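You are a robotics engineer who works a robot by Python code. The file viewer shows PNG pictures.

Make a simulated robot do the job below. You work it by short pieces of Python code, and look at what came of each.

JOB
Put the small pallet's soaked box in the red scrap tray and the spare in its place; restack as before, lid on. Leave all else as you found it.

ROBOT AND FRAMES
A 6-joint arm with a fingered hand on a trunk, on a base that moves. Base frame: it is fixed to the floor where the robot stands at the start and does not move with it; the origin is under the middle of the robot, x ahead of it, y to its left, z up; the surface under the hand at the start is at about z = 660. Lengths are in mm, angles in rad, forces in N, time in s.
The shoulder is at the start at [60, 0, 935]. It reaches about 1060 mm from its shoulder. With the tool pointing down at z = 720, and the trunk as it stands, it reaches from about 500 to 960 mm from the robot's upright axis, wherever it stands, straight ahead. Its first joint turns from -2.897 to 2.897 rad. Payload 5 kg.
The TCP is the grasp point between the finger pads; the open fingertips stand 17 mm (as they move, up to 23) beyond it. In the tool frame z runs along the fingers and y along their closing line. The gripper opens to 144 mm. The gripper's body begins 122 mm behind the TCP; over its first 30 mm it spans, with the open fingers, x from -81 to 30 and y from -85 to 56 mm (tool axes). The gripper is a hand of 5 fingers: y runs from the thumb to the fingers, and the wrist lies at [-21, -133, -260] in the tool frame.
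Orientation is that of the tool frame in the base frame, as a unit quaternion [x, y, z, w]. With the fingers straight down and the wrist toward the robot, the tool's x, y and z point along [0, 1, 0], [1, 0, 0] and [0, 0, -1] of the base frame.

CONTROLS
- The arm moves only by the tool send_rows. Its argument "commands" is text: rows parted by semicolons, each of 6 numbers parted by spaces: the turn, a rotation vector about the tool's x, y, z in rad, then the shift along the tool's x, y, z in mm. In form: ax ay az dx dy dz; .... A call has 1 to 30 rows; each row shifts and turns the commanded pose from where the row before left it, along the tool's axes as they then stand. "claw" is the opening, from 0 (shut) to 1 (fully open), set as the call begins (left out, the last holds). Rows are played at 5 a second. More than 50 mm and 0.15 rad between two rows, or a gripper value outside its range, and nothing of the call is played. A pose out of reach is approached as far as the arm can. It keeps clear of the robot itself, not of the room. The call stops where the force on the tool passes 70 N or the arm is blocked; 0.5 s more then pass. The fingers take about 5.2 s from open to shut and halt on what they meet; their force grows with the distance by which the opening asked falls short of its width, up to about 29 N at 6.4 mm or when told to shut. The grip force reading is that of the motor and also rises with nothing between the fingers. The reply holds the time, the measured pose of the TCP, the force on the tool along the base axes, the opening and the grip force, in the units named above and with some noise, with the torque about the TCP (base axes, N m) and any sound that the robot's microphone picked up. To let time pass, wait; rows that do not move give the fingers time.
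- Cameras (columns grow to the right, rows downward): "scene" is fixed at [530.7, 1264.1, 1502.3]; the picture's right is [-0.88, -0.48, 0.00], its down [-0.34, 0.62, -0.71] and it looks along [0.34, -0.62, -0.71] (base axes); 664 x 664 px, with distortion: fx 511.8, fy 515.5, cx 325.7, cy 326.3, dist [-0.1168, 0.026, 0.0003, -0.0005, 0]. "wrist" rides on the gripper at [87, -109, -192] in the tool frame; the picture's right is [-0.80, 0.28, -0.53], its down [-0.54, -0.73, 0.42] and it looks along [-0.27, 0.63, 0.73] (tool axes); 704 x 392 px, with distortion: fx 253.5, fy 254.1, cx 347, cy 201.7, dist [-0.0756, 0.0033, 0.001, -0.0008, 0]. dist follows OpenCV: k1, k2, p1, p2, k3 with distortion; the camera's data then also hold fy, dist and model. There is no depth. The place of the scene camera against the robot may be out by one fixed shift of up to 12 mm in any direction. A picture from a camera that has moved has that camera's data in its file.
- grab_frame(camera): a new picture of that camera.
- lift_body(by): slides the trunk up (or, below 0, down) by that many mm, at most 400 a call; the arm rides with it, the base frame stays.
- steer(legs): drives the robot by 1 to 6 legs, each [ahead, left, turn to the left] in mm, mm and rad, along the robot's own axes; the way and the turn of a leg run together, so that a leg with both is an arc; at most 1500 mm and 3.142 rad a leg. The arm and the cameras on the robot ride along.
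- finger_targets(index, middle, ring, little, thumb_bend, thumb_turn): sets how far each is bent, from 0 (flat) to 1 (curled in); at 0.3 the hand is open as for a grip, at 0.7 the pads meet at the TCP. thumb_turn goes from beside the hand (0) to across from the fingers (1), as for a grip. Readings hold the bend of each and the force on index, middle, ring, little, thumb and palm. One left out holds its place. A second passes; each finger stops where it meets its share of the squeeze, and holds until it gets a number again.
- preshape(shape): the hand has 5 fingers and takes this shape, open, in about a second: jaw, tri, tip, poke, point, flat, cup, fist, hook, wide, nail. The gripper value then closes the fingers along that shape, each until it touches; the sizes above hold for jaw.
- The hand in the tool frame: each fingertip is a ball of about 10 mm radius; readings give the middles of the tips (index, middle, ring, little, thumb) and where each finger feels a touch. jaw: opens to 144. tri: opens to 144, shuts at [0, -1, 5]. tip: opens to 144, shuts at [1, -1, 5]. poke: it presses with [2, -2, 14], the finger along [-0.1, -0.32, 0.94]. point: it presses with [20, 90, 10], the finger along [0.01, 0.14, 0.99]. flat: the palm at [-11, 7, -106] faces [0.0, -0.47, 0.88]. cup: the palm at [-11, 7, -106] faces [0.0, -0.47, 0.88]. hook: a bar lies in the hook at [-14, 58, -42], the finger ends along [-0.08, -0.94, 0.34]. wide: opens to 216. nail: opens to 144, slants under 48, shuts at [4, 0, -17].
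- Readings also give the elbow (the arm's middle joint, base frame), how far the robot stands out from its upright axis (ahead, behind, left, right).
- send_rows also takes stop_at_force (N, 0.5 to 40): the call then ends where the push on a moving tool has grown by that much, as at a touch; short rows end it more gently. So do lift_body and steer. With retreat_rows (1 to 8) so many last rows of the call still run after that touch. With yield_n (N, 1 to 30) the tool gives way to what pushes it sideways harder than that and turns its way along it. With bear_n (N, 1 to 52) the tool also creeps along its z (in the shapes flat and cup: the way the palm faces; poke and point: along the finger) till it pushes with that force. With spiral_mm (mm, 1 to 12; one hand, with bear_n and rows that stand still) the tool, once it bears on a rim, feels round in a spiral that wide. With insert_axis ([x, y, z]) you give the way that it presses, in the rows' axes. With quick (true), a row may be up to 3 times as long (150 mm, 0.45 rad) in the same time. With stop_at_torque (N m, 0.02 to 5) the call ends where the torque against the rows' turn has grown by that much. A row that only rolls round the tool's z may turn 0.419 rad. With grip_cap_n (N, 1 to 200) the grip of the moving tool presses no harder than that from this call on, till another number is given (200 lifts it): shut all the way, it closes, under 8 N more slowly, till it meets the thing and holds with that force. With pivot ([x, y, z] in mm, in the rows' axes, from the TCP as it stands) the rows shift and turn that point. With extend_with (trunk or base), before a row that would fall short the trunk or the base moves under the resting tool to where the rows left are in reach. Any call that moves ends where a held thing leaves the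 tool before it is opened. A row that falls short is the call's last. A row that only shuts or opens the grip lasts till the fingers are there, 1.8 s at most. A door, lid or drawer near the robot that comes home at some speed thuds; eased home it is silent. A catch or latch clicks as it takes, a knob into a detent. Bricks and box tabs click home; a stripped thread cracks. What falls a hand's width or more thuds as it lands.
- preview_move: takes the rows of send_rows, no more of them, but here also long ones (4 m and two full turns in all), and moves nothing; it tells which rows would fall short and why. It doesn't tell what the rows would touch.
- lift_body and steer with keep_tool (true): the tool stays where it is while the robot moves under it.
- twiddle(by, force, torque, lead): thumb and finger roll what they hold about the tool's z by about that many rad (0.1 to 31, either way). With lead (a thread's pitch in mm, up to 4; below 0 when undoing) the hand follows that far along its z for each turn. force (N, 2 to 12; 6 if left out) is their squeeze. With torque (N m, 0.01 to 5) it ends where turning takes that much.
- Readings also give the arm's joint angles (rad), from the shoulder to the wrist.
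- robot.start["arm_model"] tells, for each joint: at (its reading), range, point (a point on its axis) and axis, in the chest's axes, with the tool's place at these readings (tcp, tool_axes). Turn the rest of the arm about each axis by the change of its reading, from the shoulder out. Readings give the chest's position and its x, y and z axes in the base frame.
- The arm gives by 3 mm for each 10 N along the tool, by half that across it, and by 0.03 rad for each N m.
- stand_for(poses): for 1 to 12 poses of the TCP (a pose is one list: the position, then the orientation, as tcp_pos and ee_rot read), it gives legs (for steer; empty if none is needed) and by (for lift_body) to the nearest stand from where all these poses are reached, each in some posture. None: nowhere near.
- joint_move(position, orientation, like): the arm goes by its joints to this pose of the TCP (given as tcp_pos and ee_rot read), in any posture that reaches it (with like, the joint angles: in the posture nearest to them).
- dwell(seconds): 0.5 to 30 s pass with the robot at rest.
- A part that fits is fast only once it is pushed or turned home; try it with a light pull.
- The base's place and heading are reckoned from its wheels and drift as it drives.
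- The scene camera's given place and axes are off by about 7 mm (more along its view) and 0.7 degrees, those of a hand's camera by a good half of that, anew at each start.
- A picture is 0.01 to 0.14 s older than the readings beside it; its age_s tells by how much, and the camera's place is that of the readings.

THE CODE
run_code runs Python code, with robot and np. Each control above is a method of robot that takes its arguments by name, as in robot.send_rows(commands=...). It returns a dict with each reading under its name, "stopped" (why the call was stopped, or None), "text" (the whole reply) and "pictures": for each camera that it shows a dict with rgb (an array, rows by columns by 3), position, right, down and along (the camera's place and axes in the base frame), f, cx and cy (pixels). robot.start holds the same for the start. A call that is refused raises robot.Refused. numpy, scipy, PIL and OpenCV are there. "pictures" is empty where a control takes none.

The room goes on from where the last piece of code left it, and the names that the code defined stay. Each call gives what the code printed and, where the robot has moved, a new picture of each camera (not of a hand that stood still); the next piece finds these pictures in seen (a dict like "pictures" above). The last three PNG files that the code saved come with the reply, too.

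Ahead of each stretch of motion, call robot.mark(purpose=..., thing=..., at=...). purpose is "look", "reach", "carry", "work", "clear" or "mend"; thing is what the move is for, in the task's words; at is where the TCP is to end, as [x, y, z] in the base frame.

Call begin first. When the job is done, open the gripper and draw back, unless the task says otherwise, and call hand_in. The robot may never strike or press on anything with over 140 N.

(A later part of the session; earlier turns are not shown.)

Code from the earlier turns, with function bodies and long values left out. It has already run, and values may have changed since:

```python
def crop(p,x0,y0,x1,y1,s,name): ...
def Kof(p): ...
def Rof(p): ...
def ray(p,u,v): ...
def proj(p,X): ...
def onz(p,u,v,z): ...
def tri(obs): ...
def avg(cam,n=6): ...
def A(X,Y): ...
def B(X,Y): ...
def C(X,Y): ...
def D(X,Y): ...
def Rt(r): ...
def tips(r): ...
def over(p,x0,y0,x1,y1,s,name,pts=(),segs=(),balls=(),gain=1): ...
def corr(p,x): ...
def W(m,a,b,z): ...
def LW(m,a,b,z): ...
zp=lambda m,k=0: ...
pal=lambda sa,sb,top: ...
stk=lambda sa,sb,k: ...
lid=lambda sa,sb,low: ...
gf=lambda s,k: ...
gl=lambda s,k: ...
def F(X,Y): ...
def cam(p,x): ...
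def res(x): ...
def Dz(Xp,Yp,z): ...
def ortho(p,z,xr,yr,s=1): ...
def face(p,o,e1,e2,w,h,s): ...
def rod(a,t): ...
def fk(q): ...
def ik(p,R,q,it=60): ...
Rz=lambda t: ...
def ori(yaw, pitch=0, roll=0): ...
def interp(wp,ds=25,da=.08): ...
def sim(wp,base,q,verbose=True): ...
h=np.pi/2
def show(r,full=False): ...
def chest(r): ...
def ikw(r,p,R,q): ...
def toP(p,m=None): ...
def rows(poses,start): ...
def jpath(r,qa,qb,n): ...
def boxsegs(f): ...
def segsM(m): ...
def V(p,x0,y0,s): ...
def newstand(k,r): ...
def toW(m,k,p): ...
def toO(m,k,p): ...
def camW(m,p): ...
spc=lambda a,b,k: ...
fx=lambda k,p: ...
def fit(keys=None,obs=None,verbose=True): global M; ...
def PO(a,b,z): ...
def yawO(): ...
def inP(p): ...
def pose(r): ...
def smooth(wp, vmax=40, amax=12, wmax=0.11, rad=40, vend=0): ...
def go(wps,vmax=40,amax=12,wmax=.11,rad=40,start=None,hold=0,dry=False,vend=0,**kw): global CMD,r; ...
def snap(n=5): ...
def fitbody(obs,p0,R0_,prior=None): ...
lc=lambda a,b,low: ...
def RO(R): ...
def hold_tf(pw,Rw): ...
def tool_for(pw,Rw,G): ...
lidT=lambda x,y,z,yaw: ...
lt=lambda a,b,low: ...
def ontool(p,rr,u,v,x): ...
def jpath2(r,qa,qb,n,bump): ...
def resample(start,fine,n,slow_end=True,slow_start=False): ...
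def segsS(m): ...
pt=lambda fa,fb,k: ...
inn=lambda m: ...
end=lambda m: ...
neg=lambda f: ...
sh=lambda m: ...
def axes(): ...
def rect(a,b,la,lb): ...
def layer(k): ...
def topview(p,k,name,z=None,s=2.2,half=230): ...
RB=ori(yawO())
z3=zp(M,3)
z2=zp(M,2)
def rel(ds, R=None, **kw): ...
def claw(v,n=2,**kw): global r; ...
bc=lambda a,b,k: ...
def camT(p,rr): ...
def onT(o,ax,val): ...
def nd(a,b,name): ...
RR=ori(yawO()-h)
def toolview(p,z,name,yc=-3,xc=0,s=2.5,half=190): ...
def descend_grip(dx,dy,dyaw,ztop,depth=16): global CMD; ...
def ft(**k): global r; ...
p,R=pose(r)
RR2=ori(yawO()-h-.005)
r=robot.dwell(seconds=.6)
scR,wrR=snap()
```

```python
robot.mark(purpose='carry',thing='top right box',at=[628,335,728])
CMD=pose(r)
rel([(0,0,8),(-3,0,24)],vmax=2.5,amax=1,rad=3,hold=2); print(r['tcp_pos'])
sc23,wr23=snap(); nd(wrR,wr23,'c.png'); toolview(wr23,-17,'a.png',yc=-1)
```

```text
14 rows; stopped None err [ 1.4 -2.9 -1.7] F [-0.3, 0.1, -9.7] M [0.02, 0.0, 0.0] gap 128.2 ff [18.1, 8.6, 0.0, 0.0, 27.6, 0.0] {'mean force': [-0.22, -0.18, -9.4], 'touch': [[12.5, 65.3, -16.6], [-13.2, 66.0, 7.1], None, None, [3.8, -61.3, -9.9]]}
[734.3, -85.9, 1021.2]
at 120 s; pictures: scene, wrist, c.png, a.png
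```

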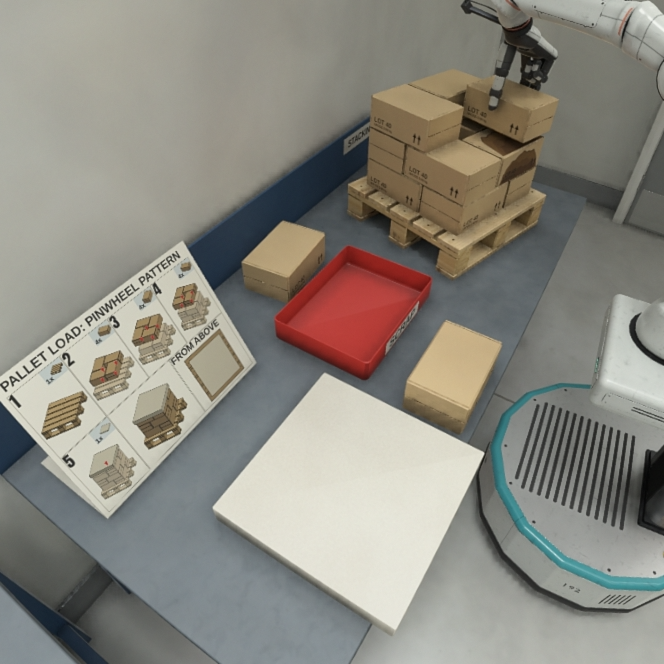

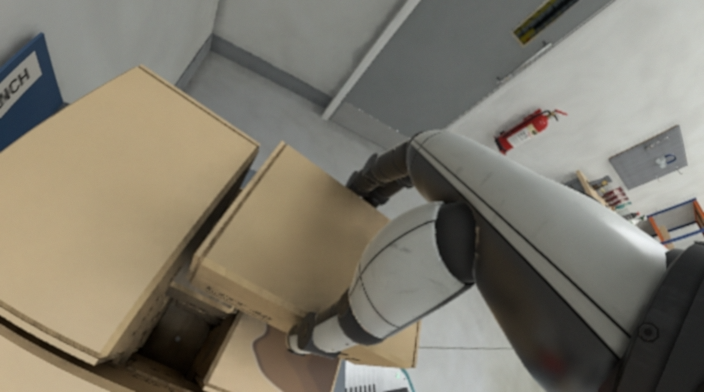

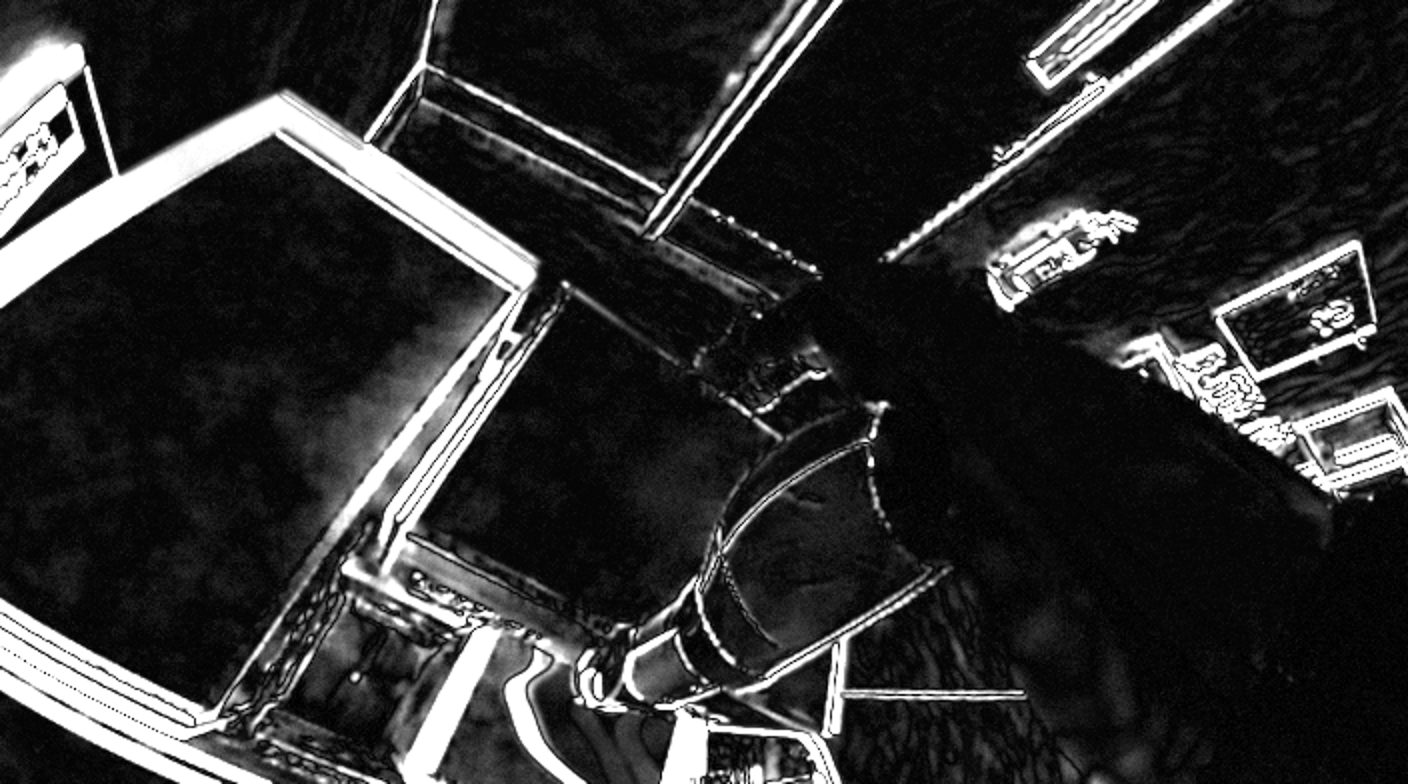

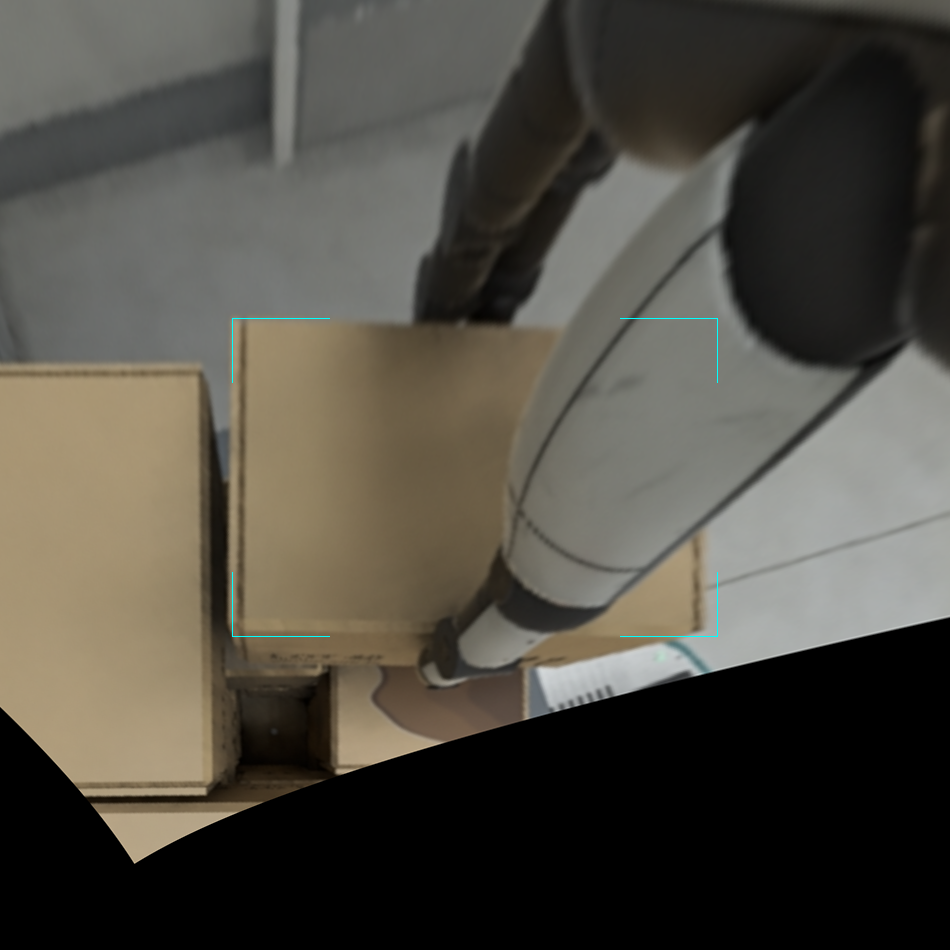

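```python
RT2=ori(-h-.08)
go([(PO(-110,-98,1024),RR),(PO(-290,-70,1022),RR),([570,190,1000],ori(-h-.22)),([626,345,910],RT2),([626,345,741],RT2)],vmax=36,amax=6,rad=50)
sc24,wr24=snap(); r24=r; show(r)
crop(sc24,330,170,600,470,4,'a.png'); toolview(wr24,-16,'b.png',s=1.6,half=300)
```

```text
26 rows; stopped None err [-0.2  1.8  0.5] F [-0.1, 0.3, -8.6] M [0.01, 0.02, 0.01] gap 128.4 ff [18.0, 8.9, 0.1, 0.0, 28.2, 0.0] {'touch': [[12.3, 66.5, -16.2], [-13.7, 66.1, 7.3], None, None, [2.3, -60.8, -9.2]]}
{'stopped': None, 'time_s': 125.4, 'tcp_pos': [625.8, 346.8, 741.5], 'ee_rot': [0.999, -0.038, 0.005, 0.001], 'force': [-0.1, 0.3, -8.6], 'moment': [0.01, 0.02, 0.01], 'finger_gap': 128.4, 'grip_force': 28.3, 'finger forces': [18.0, 8.9, 0.1, 0.0, 28.2, 0.0], 'joint angles': [-0.426, 0.197, 0.0, 2.197, -1.009, 1.381, 2.053], 'robot x, y, heading': [175.5, 312.7, -0.004], 'chest position': [173.5, 312.0, 935.3]}
{'touch': [[12.3, 66.5, -16.2], [-13.7, 66.1, 7.3], None, None, [2.3, -60.8, -9.2]], "joints allow a turn about the tool's z of": [1.92, -0.873]}
at 125 s; pictures: scene, wrist, a.png, b.png
```

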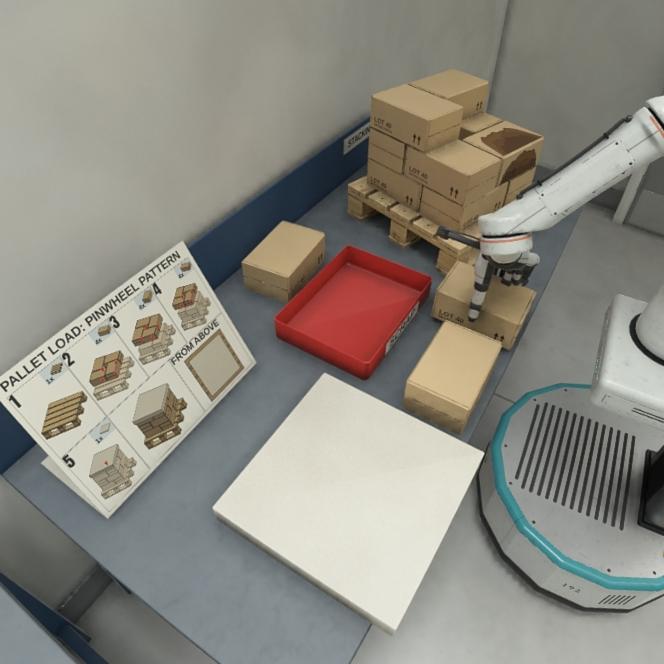

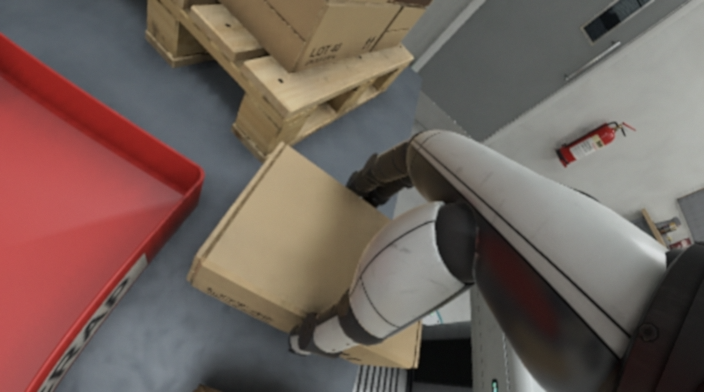

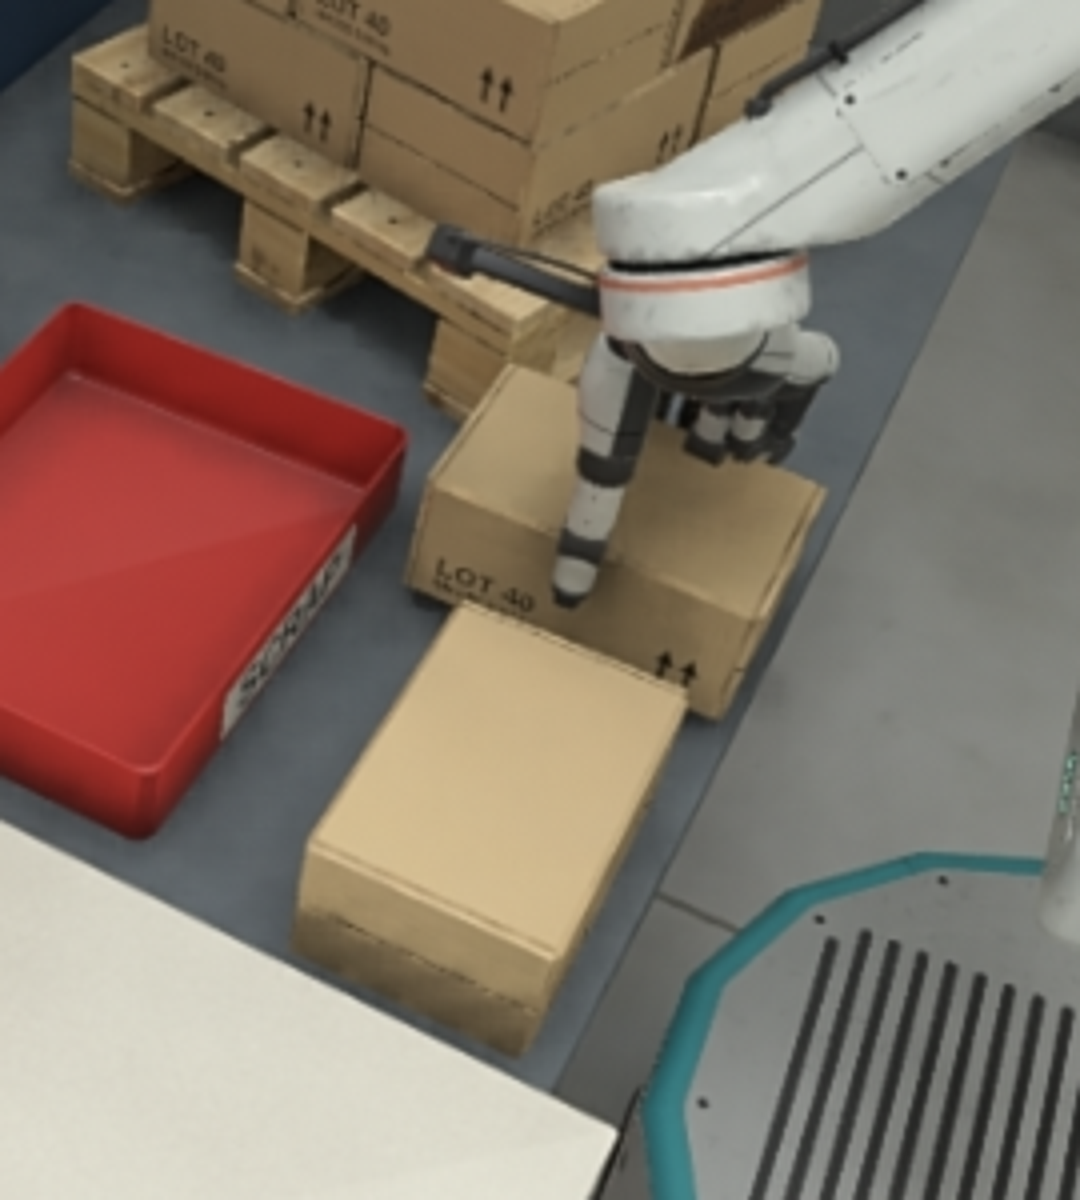

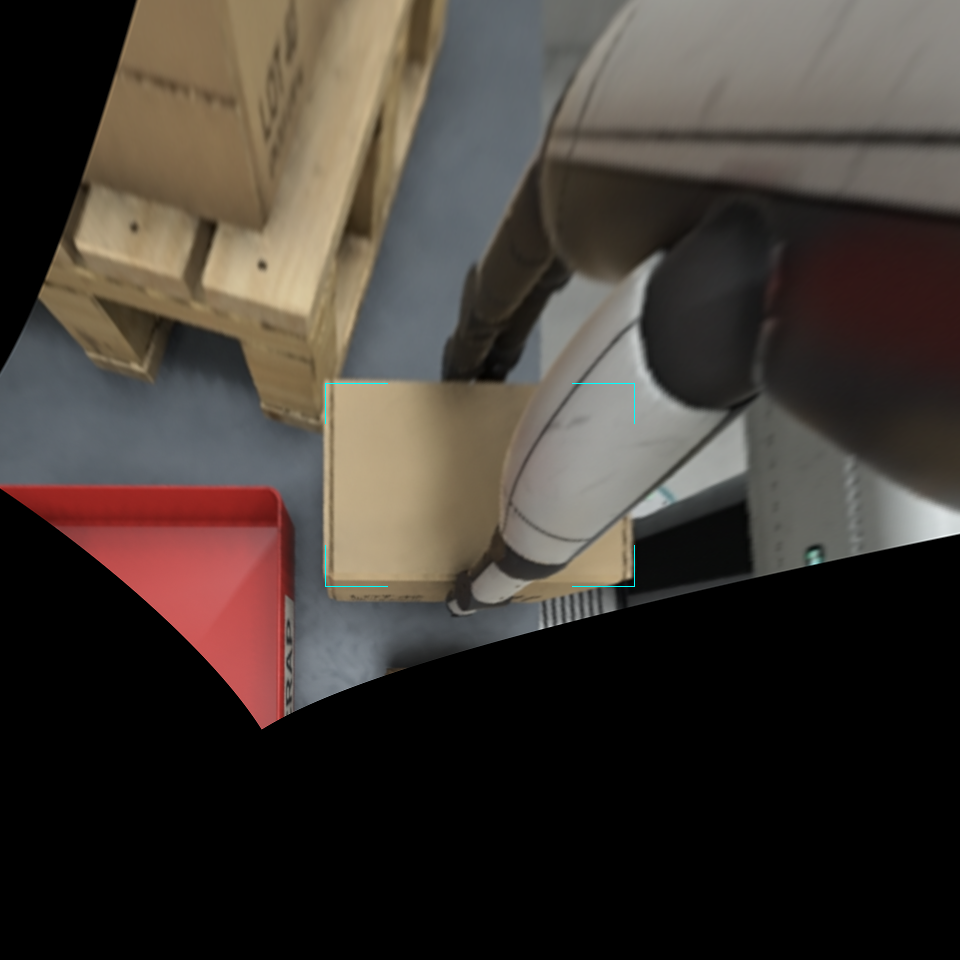

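```python
CMD=pose(r)
rel([(0,0,-15)],vmax=3,amax=2,stop_at_force=14)
robot.mark(purpose='clear',thing='top right box',at=[626,345,800])
claw(.95,2); rRt=r; print(r['tcp_pos'],r['fingertips'],r['bend'])
scRt,wrRt=snap(); p,R=pose(r)
robot.mark(purpose='reach',thing='soaked box',at=PO(-95,-4,z2-14).tolist())
go([(p+[0,0,25],R),(p+[0,0,80],R),([600,280,930],ori(-1.2)),(PO(-215,20,985),ori(-.5)),(PO(-95,-4,975),RB),(PO(-95,-4,z2+24),RB)],vmax=42,amax=9,wmax=.13,rad=20)
sc26,wr26=snap(); r26=r; print(r['fingertips'],r['bend'],inP(r['tcp_pos']))
toolview(wr26,r['tcp_pos'][2]-z2,'b.png',yc=-1,xc=-60); topview(wr26,2,'c.png'); crop(sc26,380,20,600,220,5,'a.png')
```

```text
7 rows; stopped None err [1.9 0.1 2.1] F [1.4, 0.7, 4.3] M [-0.03, 0.14, 0.06] gap 128.3 ff [18.0, 8.3, 0.1, 0.0, 27.4, 0.1] {'touch': [[13.1, 65.9, -15.1], [-13.8, 65.9, 6.4], None, None, [3.3, -60.9, -9.5]]}
claw 0.95 tcp [-332.1  264.9  729.5] gap 134.7 grip 0.1 ff [3.3, 0.6, 0.1, 0.1, 3.3, 0.0] meanF [0.13, -0.34, -0.68] M [-0.05, 0.02, 0.02] touch [[11.4, 67.0, -15.0], [-14.8, 65.9, 6.5], None, None, [3.7, -62.5, -16.3]] None
[625.8, 347.2, 729.5] [[10.7, 78.7, 5.7], [-14.3, 75.6, 7.1], [-35.1, -6.1, -92.6], [-52.4, -8.2, -100.6], [3.3, -75.6, 5.1]] [0.33, 0.33, 1.0, 1.0, 0.33, 0.97]
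19 rows; stopped None err [-2.6 -2.3 -4.5] F [0.3, -0.1, 0.7] M [-0.01, -0.03, 0.0] gap 136.0 ff [0.0, 0.0, 0.0, 0.1, 0.0, 0.0] {}
[[12.3, 72.2, 8.4], [-13.3, 78.0, 4.6], [-34.8, -10.7, -78.1], [-50.5, -10.6, -87.1], [-0.2, -78.9, 4.2]] [0.33, 0.32, 0.95, 0.96, 0.32, 0.97] [-96.6  -7.1 949.4]
at 134 s; pictures: scene, wrist, b.png, c.png, a.png
```

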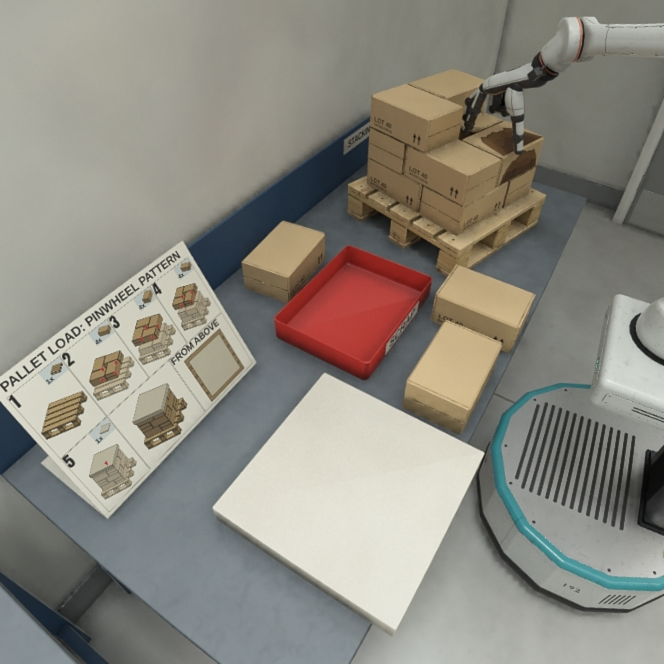

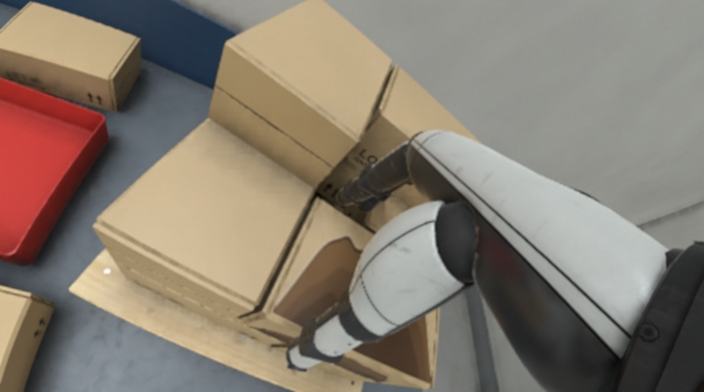

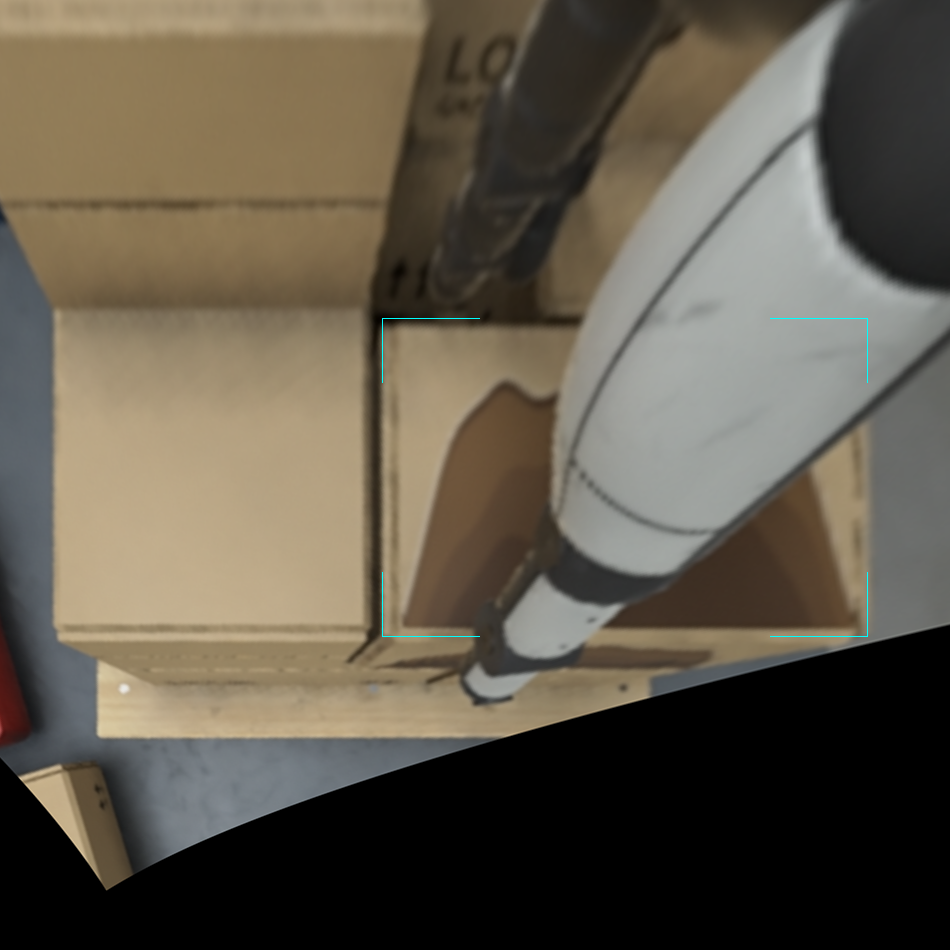

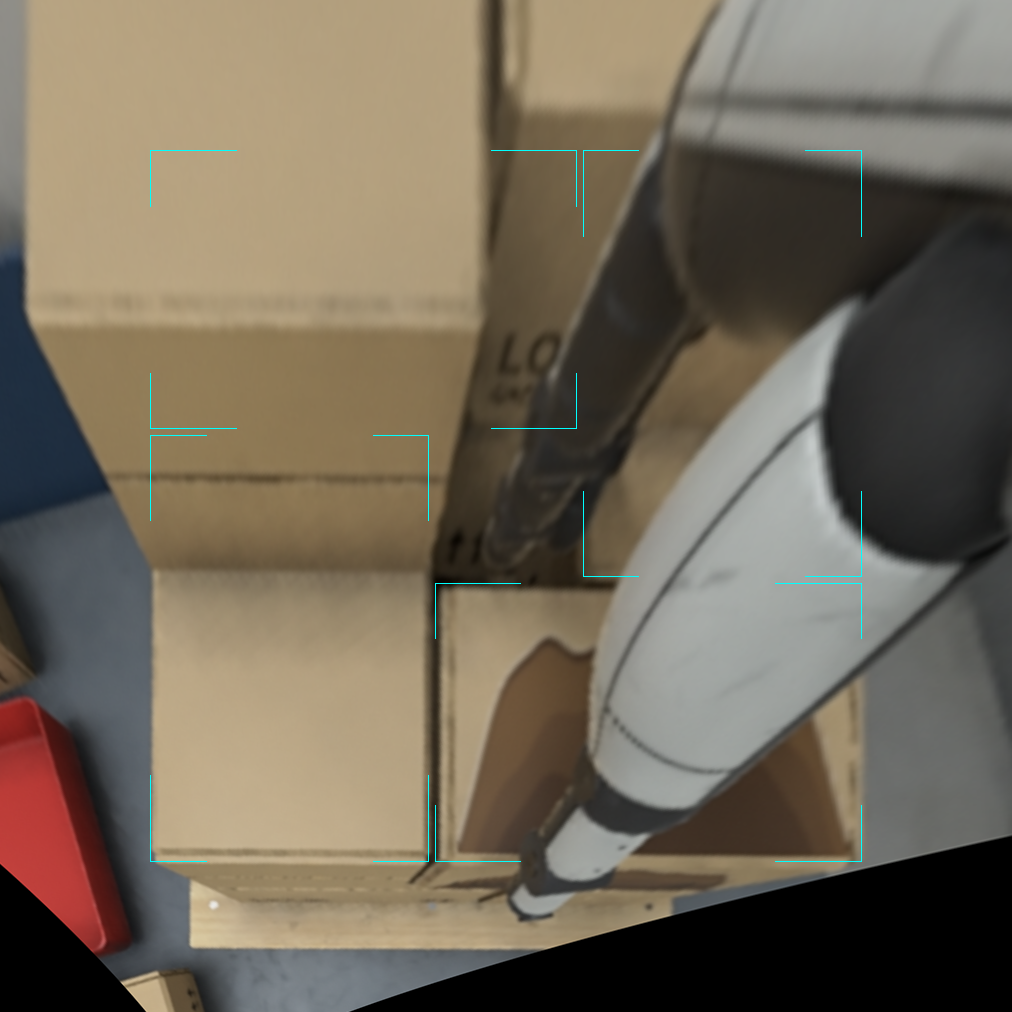

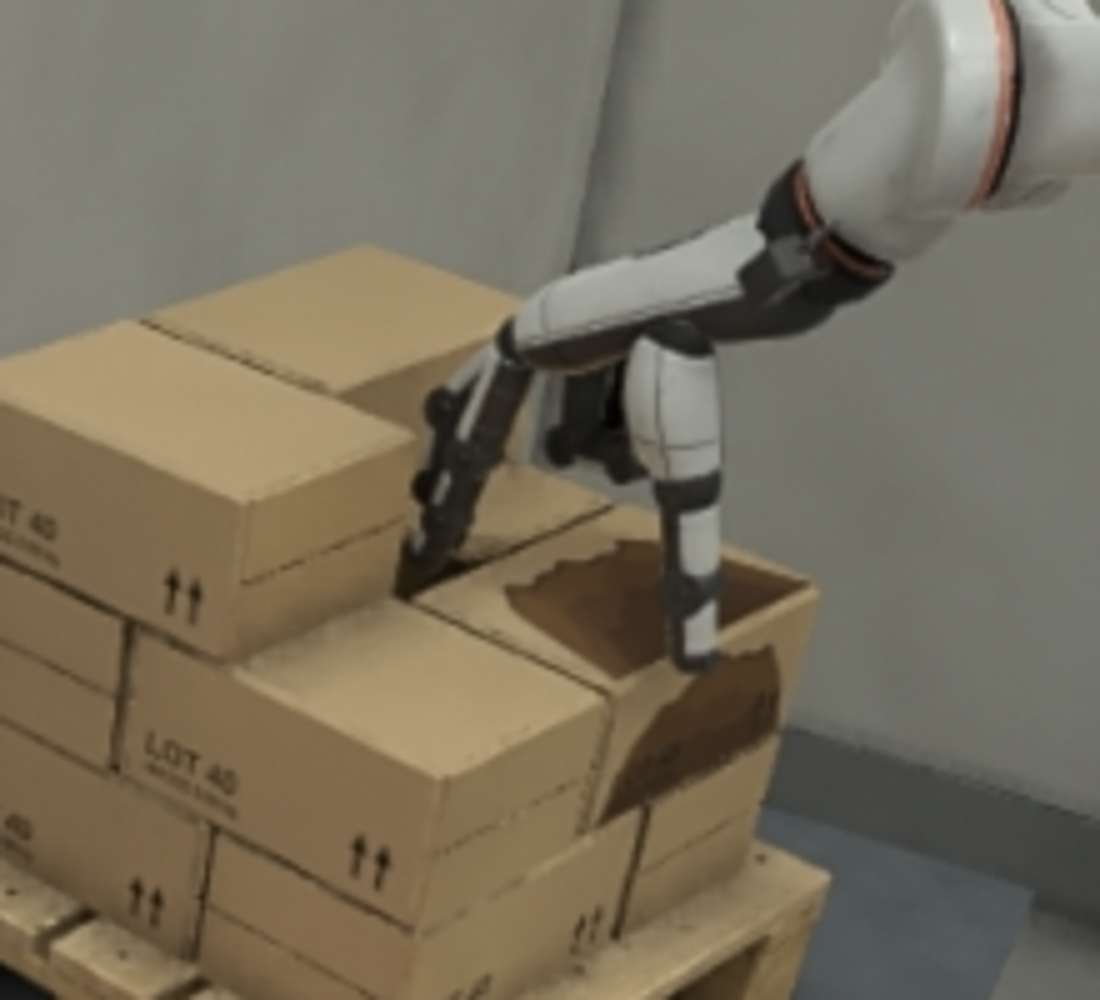

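```python
ft(index=.365,middle=.33,thumb_bend=.27)
p,R=pose(r); p2=p+R@[2.5,2,0]
go([(np.r_[p2[:2],z2+14],RB),(np.r_[p2[:2],z2-14],RB)],vmax=3.5,amax=1.5,rad=3,stop_at_force=6); print(r['fingertips'],r['bend'],inP(r['tcp_pos']))
assert r['stopped'] is None
rel([(-3,0,0)],vmax=3,amax=3,hold=3,claw=0); print(r['fingertips'],r['bend'],r['grip_force'],inP(r['tcp_pos']))
if r['grip_force']<25: claw(0,2); print(r['fingertips'],r['bend'])
rS=r; scS,wrS=snap(); topview(wrS,2,'b.png')
robot.mark(purpose='work',thing='soaked box',at=PO(-139,-5,z2-14).tolist())
CMD=pose(r)
rel([(-8,-.5,2),(-42,-1.5,2)],vmax=6,amax=2.5,rad=4,hold=2)
sc27,wr27=snap(); topview(wr27,2,'c.png'); crop(sc27,380,20,600,220,5,'a.png'); print(inP(r['tcp_pos']))
```

```text
ft {'index': 0.365, 'middle': 0.33, 'thumb_bend': 0.27} bend [0.28, 0.33, 0.95, 0.96, 0.33, 0.97] tips [[8.4, 85.6, 3.3], [-16.4, 77.8, 4.9], [-1.3, -86.1, 2.2]] ff [0.1, 0.0, 0.0, 0.1, 0.0, 0.0] grip 0.1 F [-0.3, 0.3, 0.3] touch None fingers [-96.2  -8.3 948.6]
12 rows; stopped None err [0.7 1.6 0.2] F [-0.4, 0.3, 0.7] M [-0.02, 0.0, -0.01] gap 143.1 ff [0.0, 0.1, 0.0, 0.0, 0.0, 0.1] {}
[[8.7, 70.9, 5.5], [-16.4, 77.8, 4.9], [-34.8, -10.7, -78.1], [-50.5, -10.6, -87.1], [-1.3, -86.1, 2.2]] [0.36, 0.33, 0.95, 0.96, 0.24, 0.96] [-94.1  -4.1 916.1]
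5 rows; stopped None err [2.5 1.  1.1] F [0.0, -0.2, 0.1] M [-0.03, -0.03, -0.07] gap 124.9 ff [17.7, 13.3, 0.0, 0.0, 31.2, 0.0] {'mean force': [0.23, -0.67, 0.58], 'touch': [[11.5, 62.0, 5.4], [-11.6, 61.6, 6.5], None, None, [1.3, -64.4, -13.9]]}
[[12.4, 70.1, 5.4], [-11.9, 68.7, 6.1], [-35.4, -10.6, -86.2], [-50.3, -10.7, -94.7], [-0.1, -75.5, 5.5]] [0.37, 0.37, 0.99, 1.0, 0.32, 0.98] 28.9 [-95.2  -4.  917. ]
12 rows; stopped None err [-0.9  1.4 -3.3] F [1.1, -1.2, -4.5] M [-0.04, -0.03, 0.22] gap 124.3 ff [17.6, 14.2, 0.1, 0.1, 30.4, 0.0] {'mean force': [0.68, -0.93, -4.9], 'touch': [[13.2, 62.2, 5.4], [-11.9, 62.2, 6.2], None, None, [0.9, -65.1, -14.0]]}
[-138.6   -4.5  915.7]
at 143 s; pictures: scene, wrist, b.png, c.png, a.png
```

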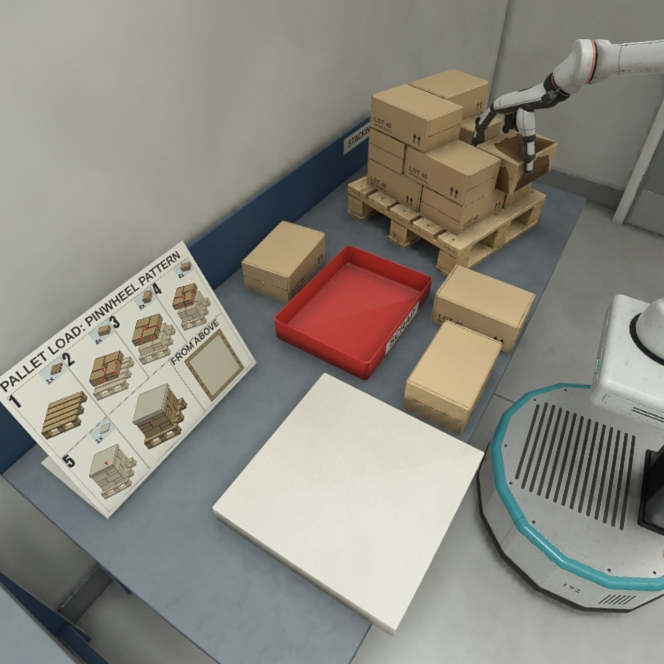

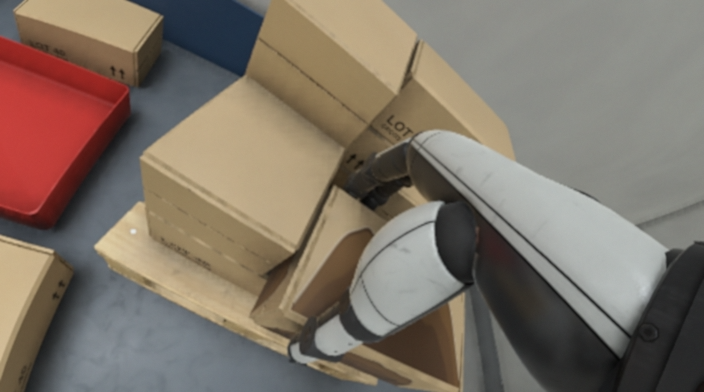

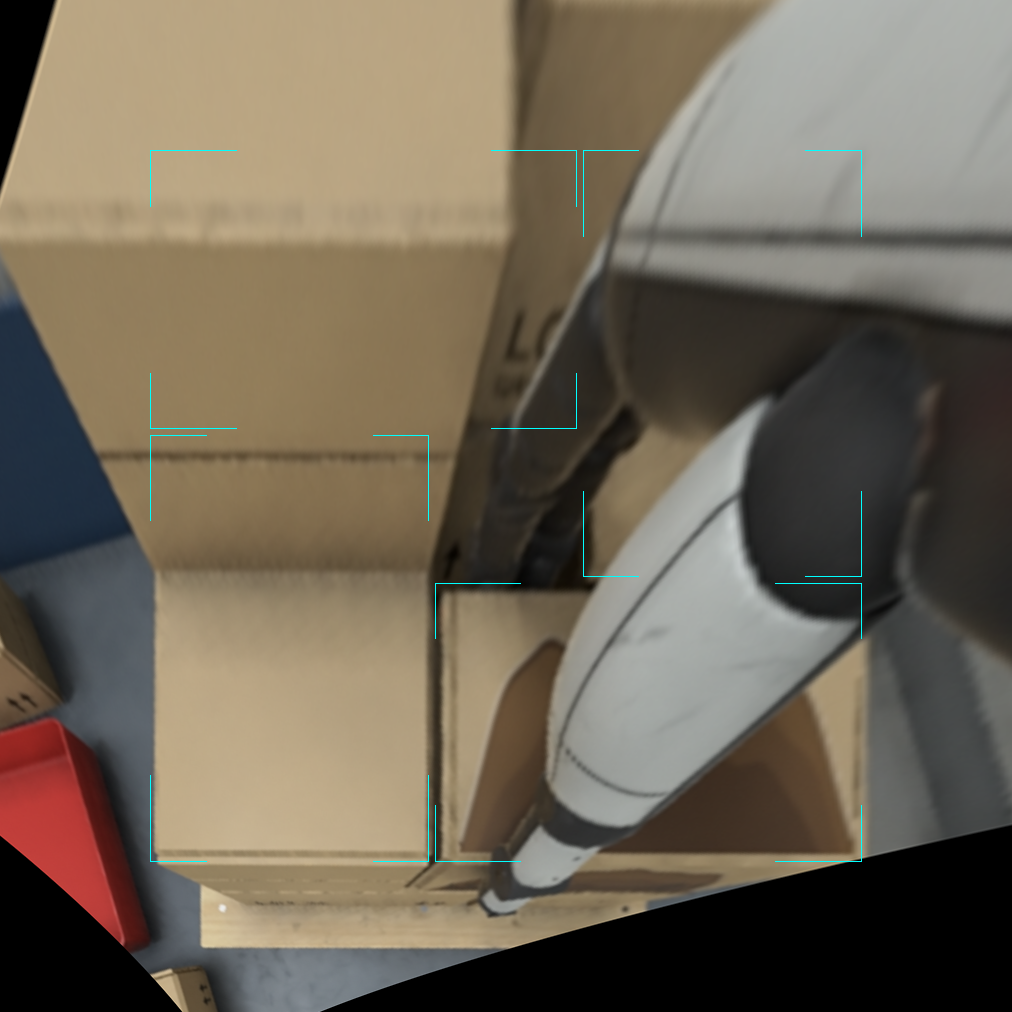

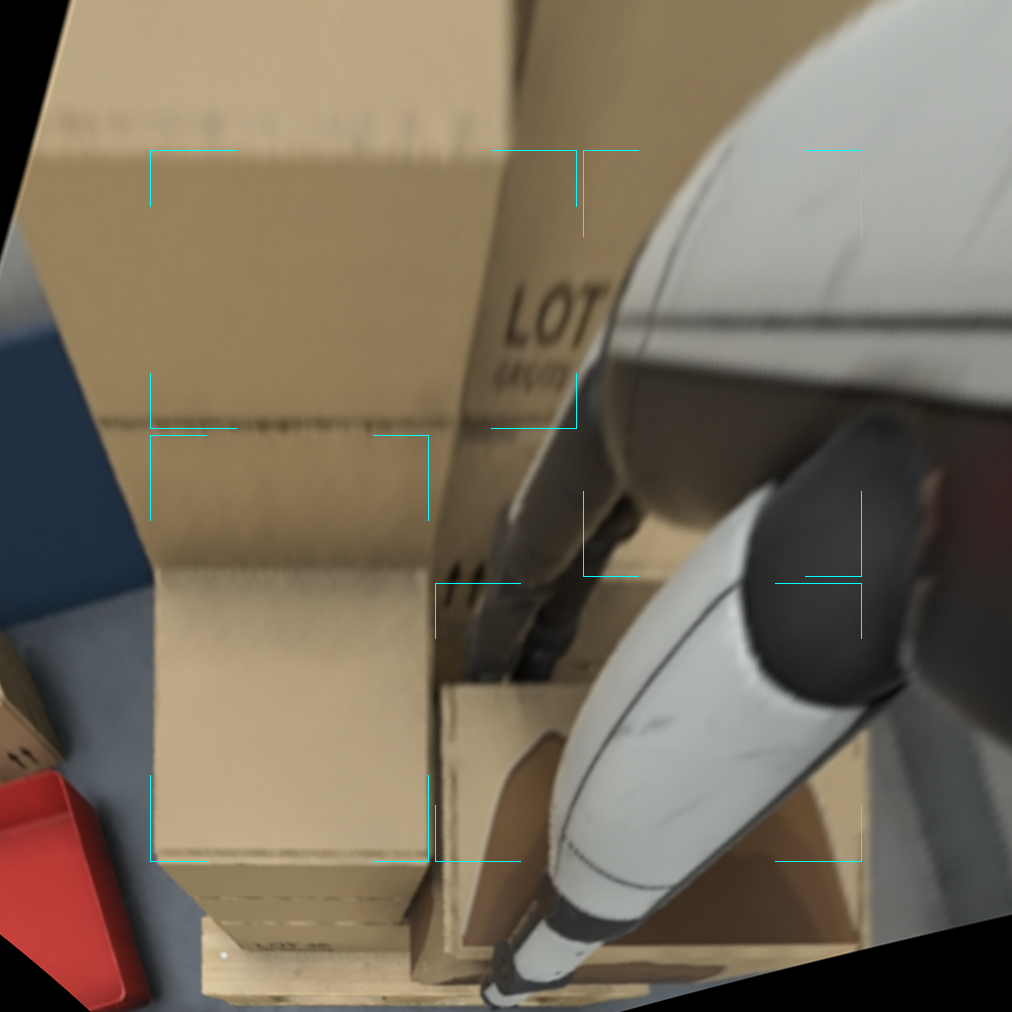

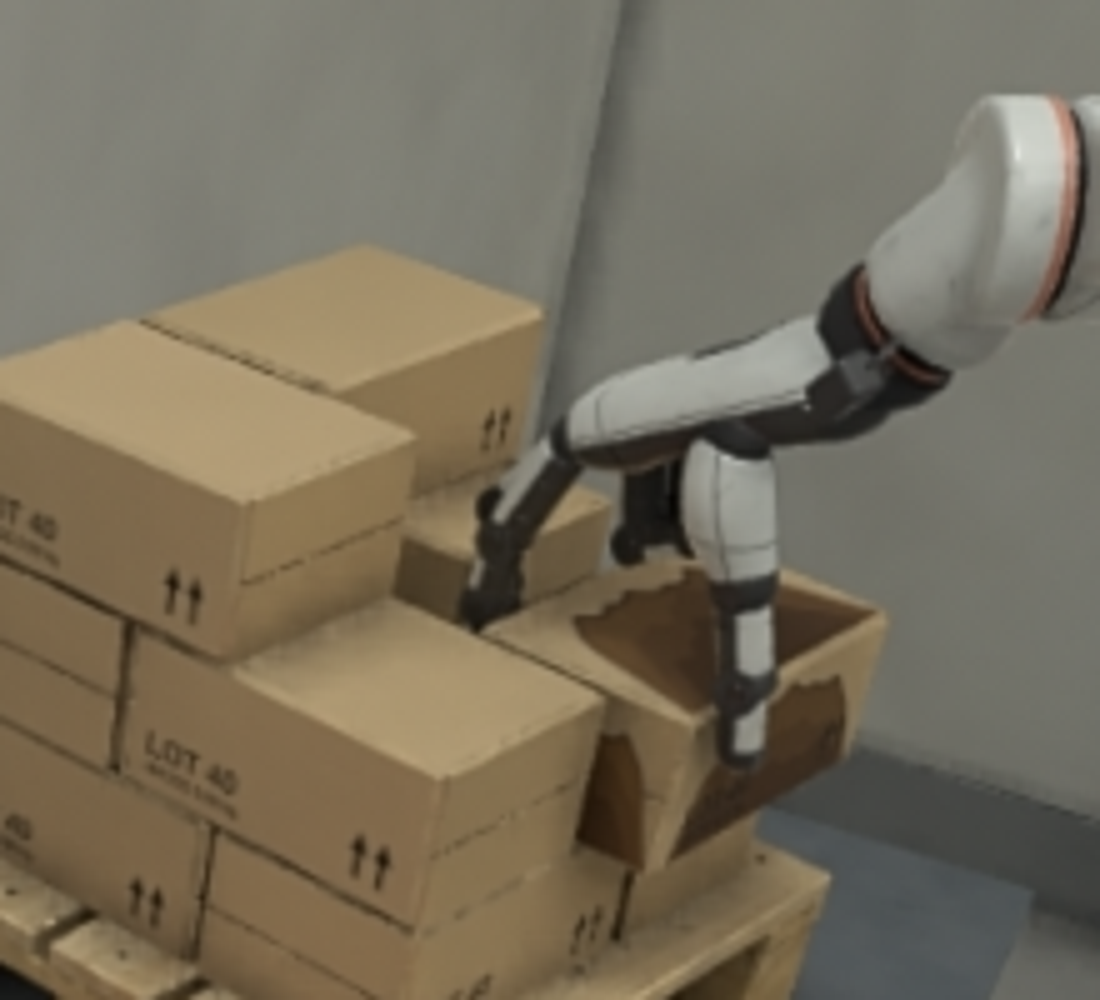

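```python
ft(middle=.33,thumb_bend=.27)
CMD=pose(r)
robot.mark(purpose='reach',thing='soaked box',at=PO(-138,-66,z2-17).tolist())
b0=inP(r['tcp_pos'])[1]; dz=z2-17-r['tcp_pos'][2]; print(dz)
rel([(2.5,-4,0),(2.5,-58,dz),(0,-62,dz)],vmax=5,amax=3,rad=3,stop_at_force=3); print(r['fingertips'],r['bend'],inP(r['tcp_pos']))
sc28,wr28=snap(); toolview(wr28,-17,'b.png',yc=-1)
assert r['stopped'] is None
rel([(-1.5,0,0)],vmax=3,amax=3,hold=3,claw=0); print(r['fingertips'],r['bend'],r['grip_force'],inP(r['tcp_pos']))
if r['grip_force']<25: claw(0,2); print(r['fingertips'],r['bend'])
sc29,wr29=snap(); CMD=pose(r)
robot.mark(purpose='carry',thing='soaked box',at=[885,470,732])
rel([(0,-.5,8),(-2,-4,24)],vmax=2.5,amax=1,rad=3,hold=2); print(r['tcp_pos'])
sc30,wr30=snap(); nd(wr29,wr30,'c.png'); toolview(wr30,-17,'a.png',yc=-1)
```

```text
ft {'middle': 0.33, 'thumb_bend': 0.27} bend [0.37, 0.33, 1.0, 1.0, 0.28, 0.98] tips [[12.7, 69.7, 5.7], [-11.1, 75.9, 6.0], [-0.5, -84.4, 2.6]] ff [1.8, 0.1, 0.0, 0.1, 0.0, 0.0] grip 1.4 F [1.6, -0.1, -0.9] touch [[12.9, 61.6, 5.0], None, None, None, None] fingers [-139.5   -4.4  920.1]
-7.242048863000491
14 rows; stopped stopped in row 11: the force on the tool changed by as much as was asked; the commanded pose now lies on the row's line, as far along as the tool got err [ 9.8 17.4  3.4] F [-3.3, 1.3, 1.1] M [-0.01, 0.04, -0.06] gap 136.0 ff [2.2, 0.0, 0.0, 0.0, 6.2, 0.1] {'touch': [[12.9, 61.9, 5.2], None, None, None, [2.2, -66.8, -14.4]], 'stopped in row 11': "the force on the tool changed by as much as was asked; the commanded pose now lies on the row's line, as far along as the tool got"}
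[[12.8, 71.2, 4.8], [-11.1, 75.9, 6.0], [-35.6, -5.6, -93.0], [-51.9, -7.0, -99.5], [1.3, -79.5, 4.0]] [0.37, 0.33, 1.0, 1.0, 0.33, 0.97] [-136.7  -46.6  916.3]
Traceback (most recent call last):
  File "code51", line 8, in <module>
    assert r['stopped'] is None
           ^^^^^^^^^^^^^^^^^^^^
AssertionError
at 147 s; pictures: scene, wrist, b.png
```

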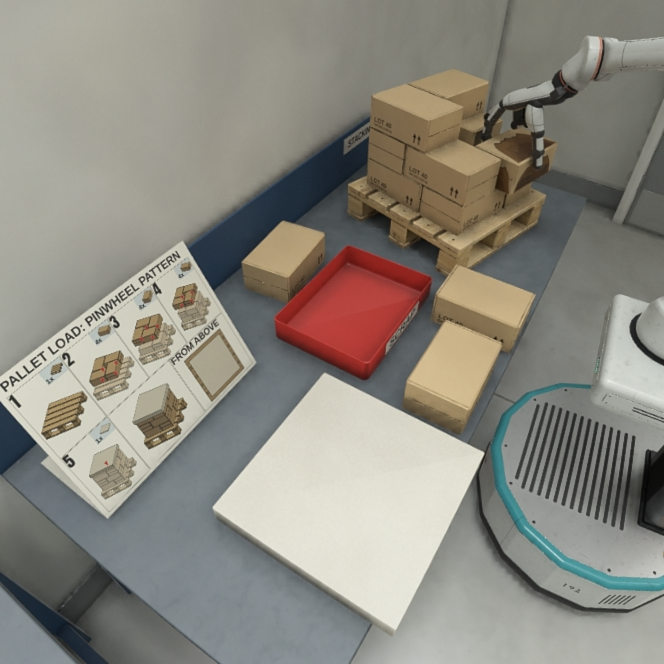

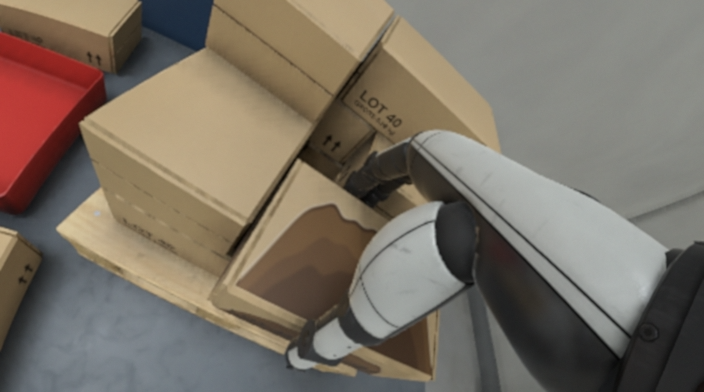

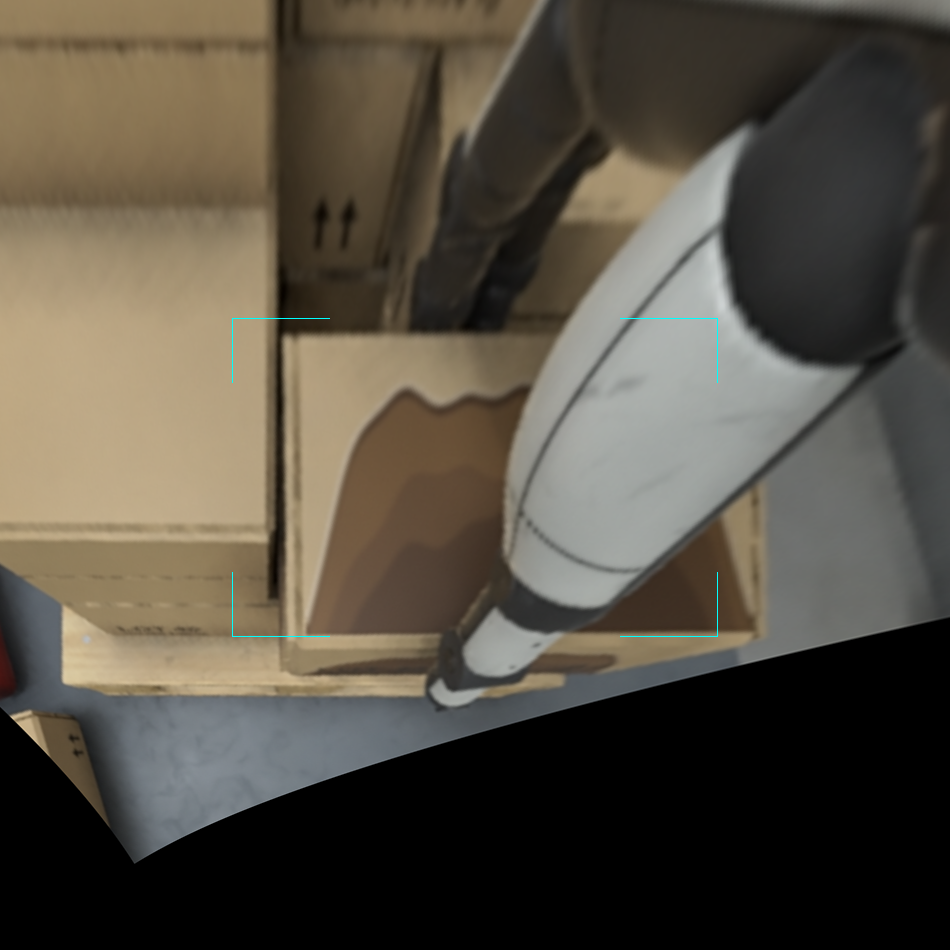

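```python
ft(thumb_bend=.2)
CMD=pose(r); dz=z2-16.5-r['tcp_pos'][2]
rel([(1.5,-3,0),(1.5,-17,dz),(0,-20,dz)],vmax=4,amax=3,rad=2,stop_at_force=3); print(r['fingertips'],r['bend'],inP(r['tcp_pos']))
sc28,wr28=snap(); toolview(wr28,-17,'b.png',yc=-1)
assert r['stopped'] is None
rel([(-2,0,0)],vmax=3,amax=3,hold=3,claw=0); print(r['fingertips'],r['bend'],r['grip_force'],inP(r['tcp_pos']))
if r['grip_force']<25: claw(0,2); print(r['fingertips'],r['bend'])
sc29,wr29=snap(); CMD=pose(r)
robot.mark(purpose='carry',thing='soaked box',at=[885,470,732])
rel([(0,-.5,8),(-2,-4,24)],vmax=2.5,amax=1,rad=3,hold=2); print(r['tcp_pos'])
sc30,wr30=snap(); nd(wr29,wr30,'c.png'); toolview(wr30,-17,'a.png',yc=-1)
```

```text
ft {'thumb_bend': 0.2} bend [0.37, 0.33, 1.0, 1.0, 0.25, 0.97] tips [[13.0, 71.1, 5.1], [-11.1, 75.9, 6.0], [-0.8, -96.1, -1.7]] ff [0.6, 0.0, 0.1, 0.1, 0.0, 0.0] grip 0.2 F [0.3, -0.8, 0.5] touch [[13.0, 61.1, 5.5], None, None, None, None] fingers [-136.   -45.1  914.9]
7 rows; stopped None err [ 1.3 -0.9 -0.6] F [0.7, -0.4, 1.0] M [0.0, 0.01, 0.0] gap 150.1 ff [0.4, 0.0, 0.0, 0.0, 0.0, 0.0] {'touch': [[12.6, 60.7, 5.8], None, None, None, None]}
[[13.0, 71.1, 5.1], [-16.7, 76.8, 5.4], [-35.6, -5.6, -93.0], [-51.9, -7.0, -99.5], [-0.3, -93.5, -0.7]] [0.37, 0.33, 1.0, 1.0, 0.19, 0.97] [-134.5  -65.4  912.8]
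4 rows; stopped None err [-0.8  0.1 -1.2] F [-2.1, 1.4, 0.8] M [-0.01, 0.05, -0.01] gap 128.2 ff [17.5, 13.4, 0.1, 0.0, 34.0, 0.0] {'mean force': [-0.33, 1.27, 1.0], 'touch': [[12.9, 62.8, 4.1], [-11.6, 64.4, 6.0], None, None, [1.0, -63.8, -17.1]]}
[[13.0, 71.1, 5.1], [-12.1, 71.1, 6.5], [-36.2, -10.0, -85.6], [-51.2, -10.5, -94.1], [0.2, -77.5, 5.7]] [0.37, 0.36, 0.98, 0.99, 0.32, 0.98] 29.0 [-138.8  -65.3  912.2]
14 rows; stopped None err [-1.2 -1.6 -1.4] F [-0.9, 0.7, -9.4] M [0.03, 0.0, 0.0] gap 128.1 ff [18.3, 14.1, 0.0, 0.0, 31.2, 0.0] {'mean force': [-0.28, -0.22, -9.68], 'touch': [[13.3, 63.2, 4.1], [-12.0, 64.0, 6.3], None, None, [2.0, -63.7, -16.2]]}
[680.8, -35.4, 934.8]
at 154 s; pictures: scene, wrist, b.png, c.png, a.png
```

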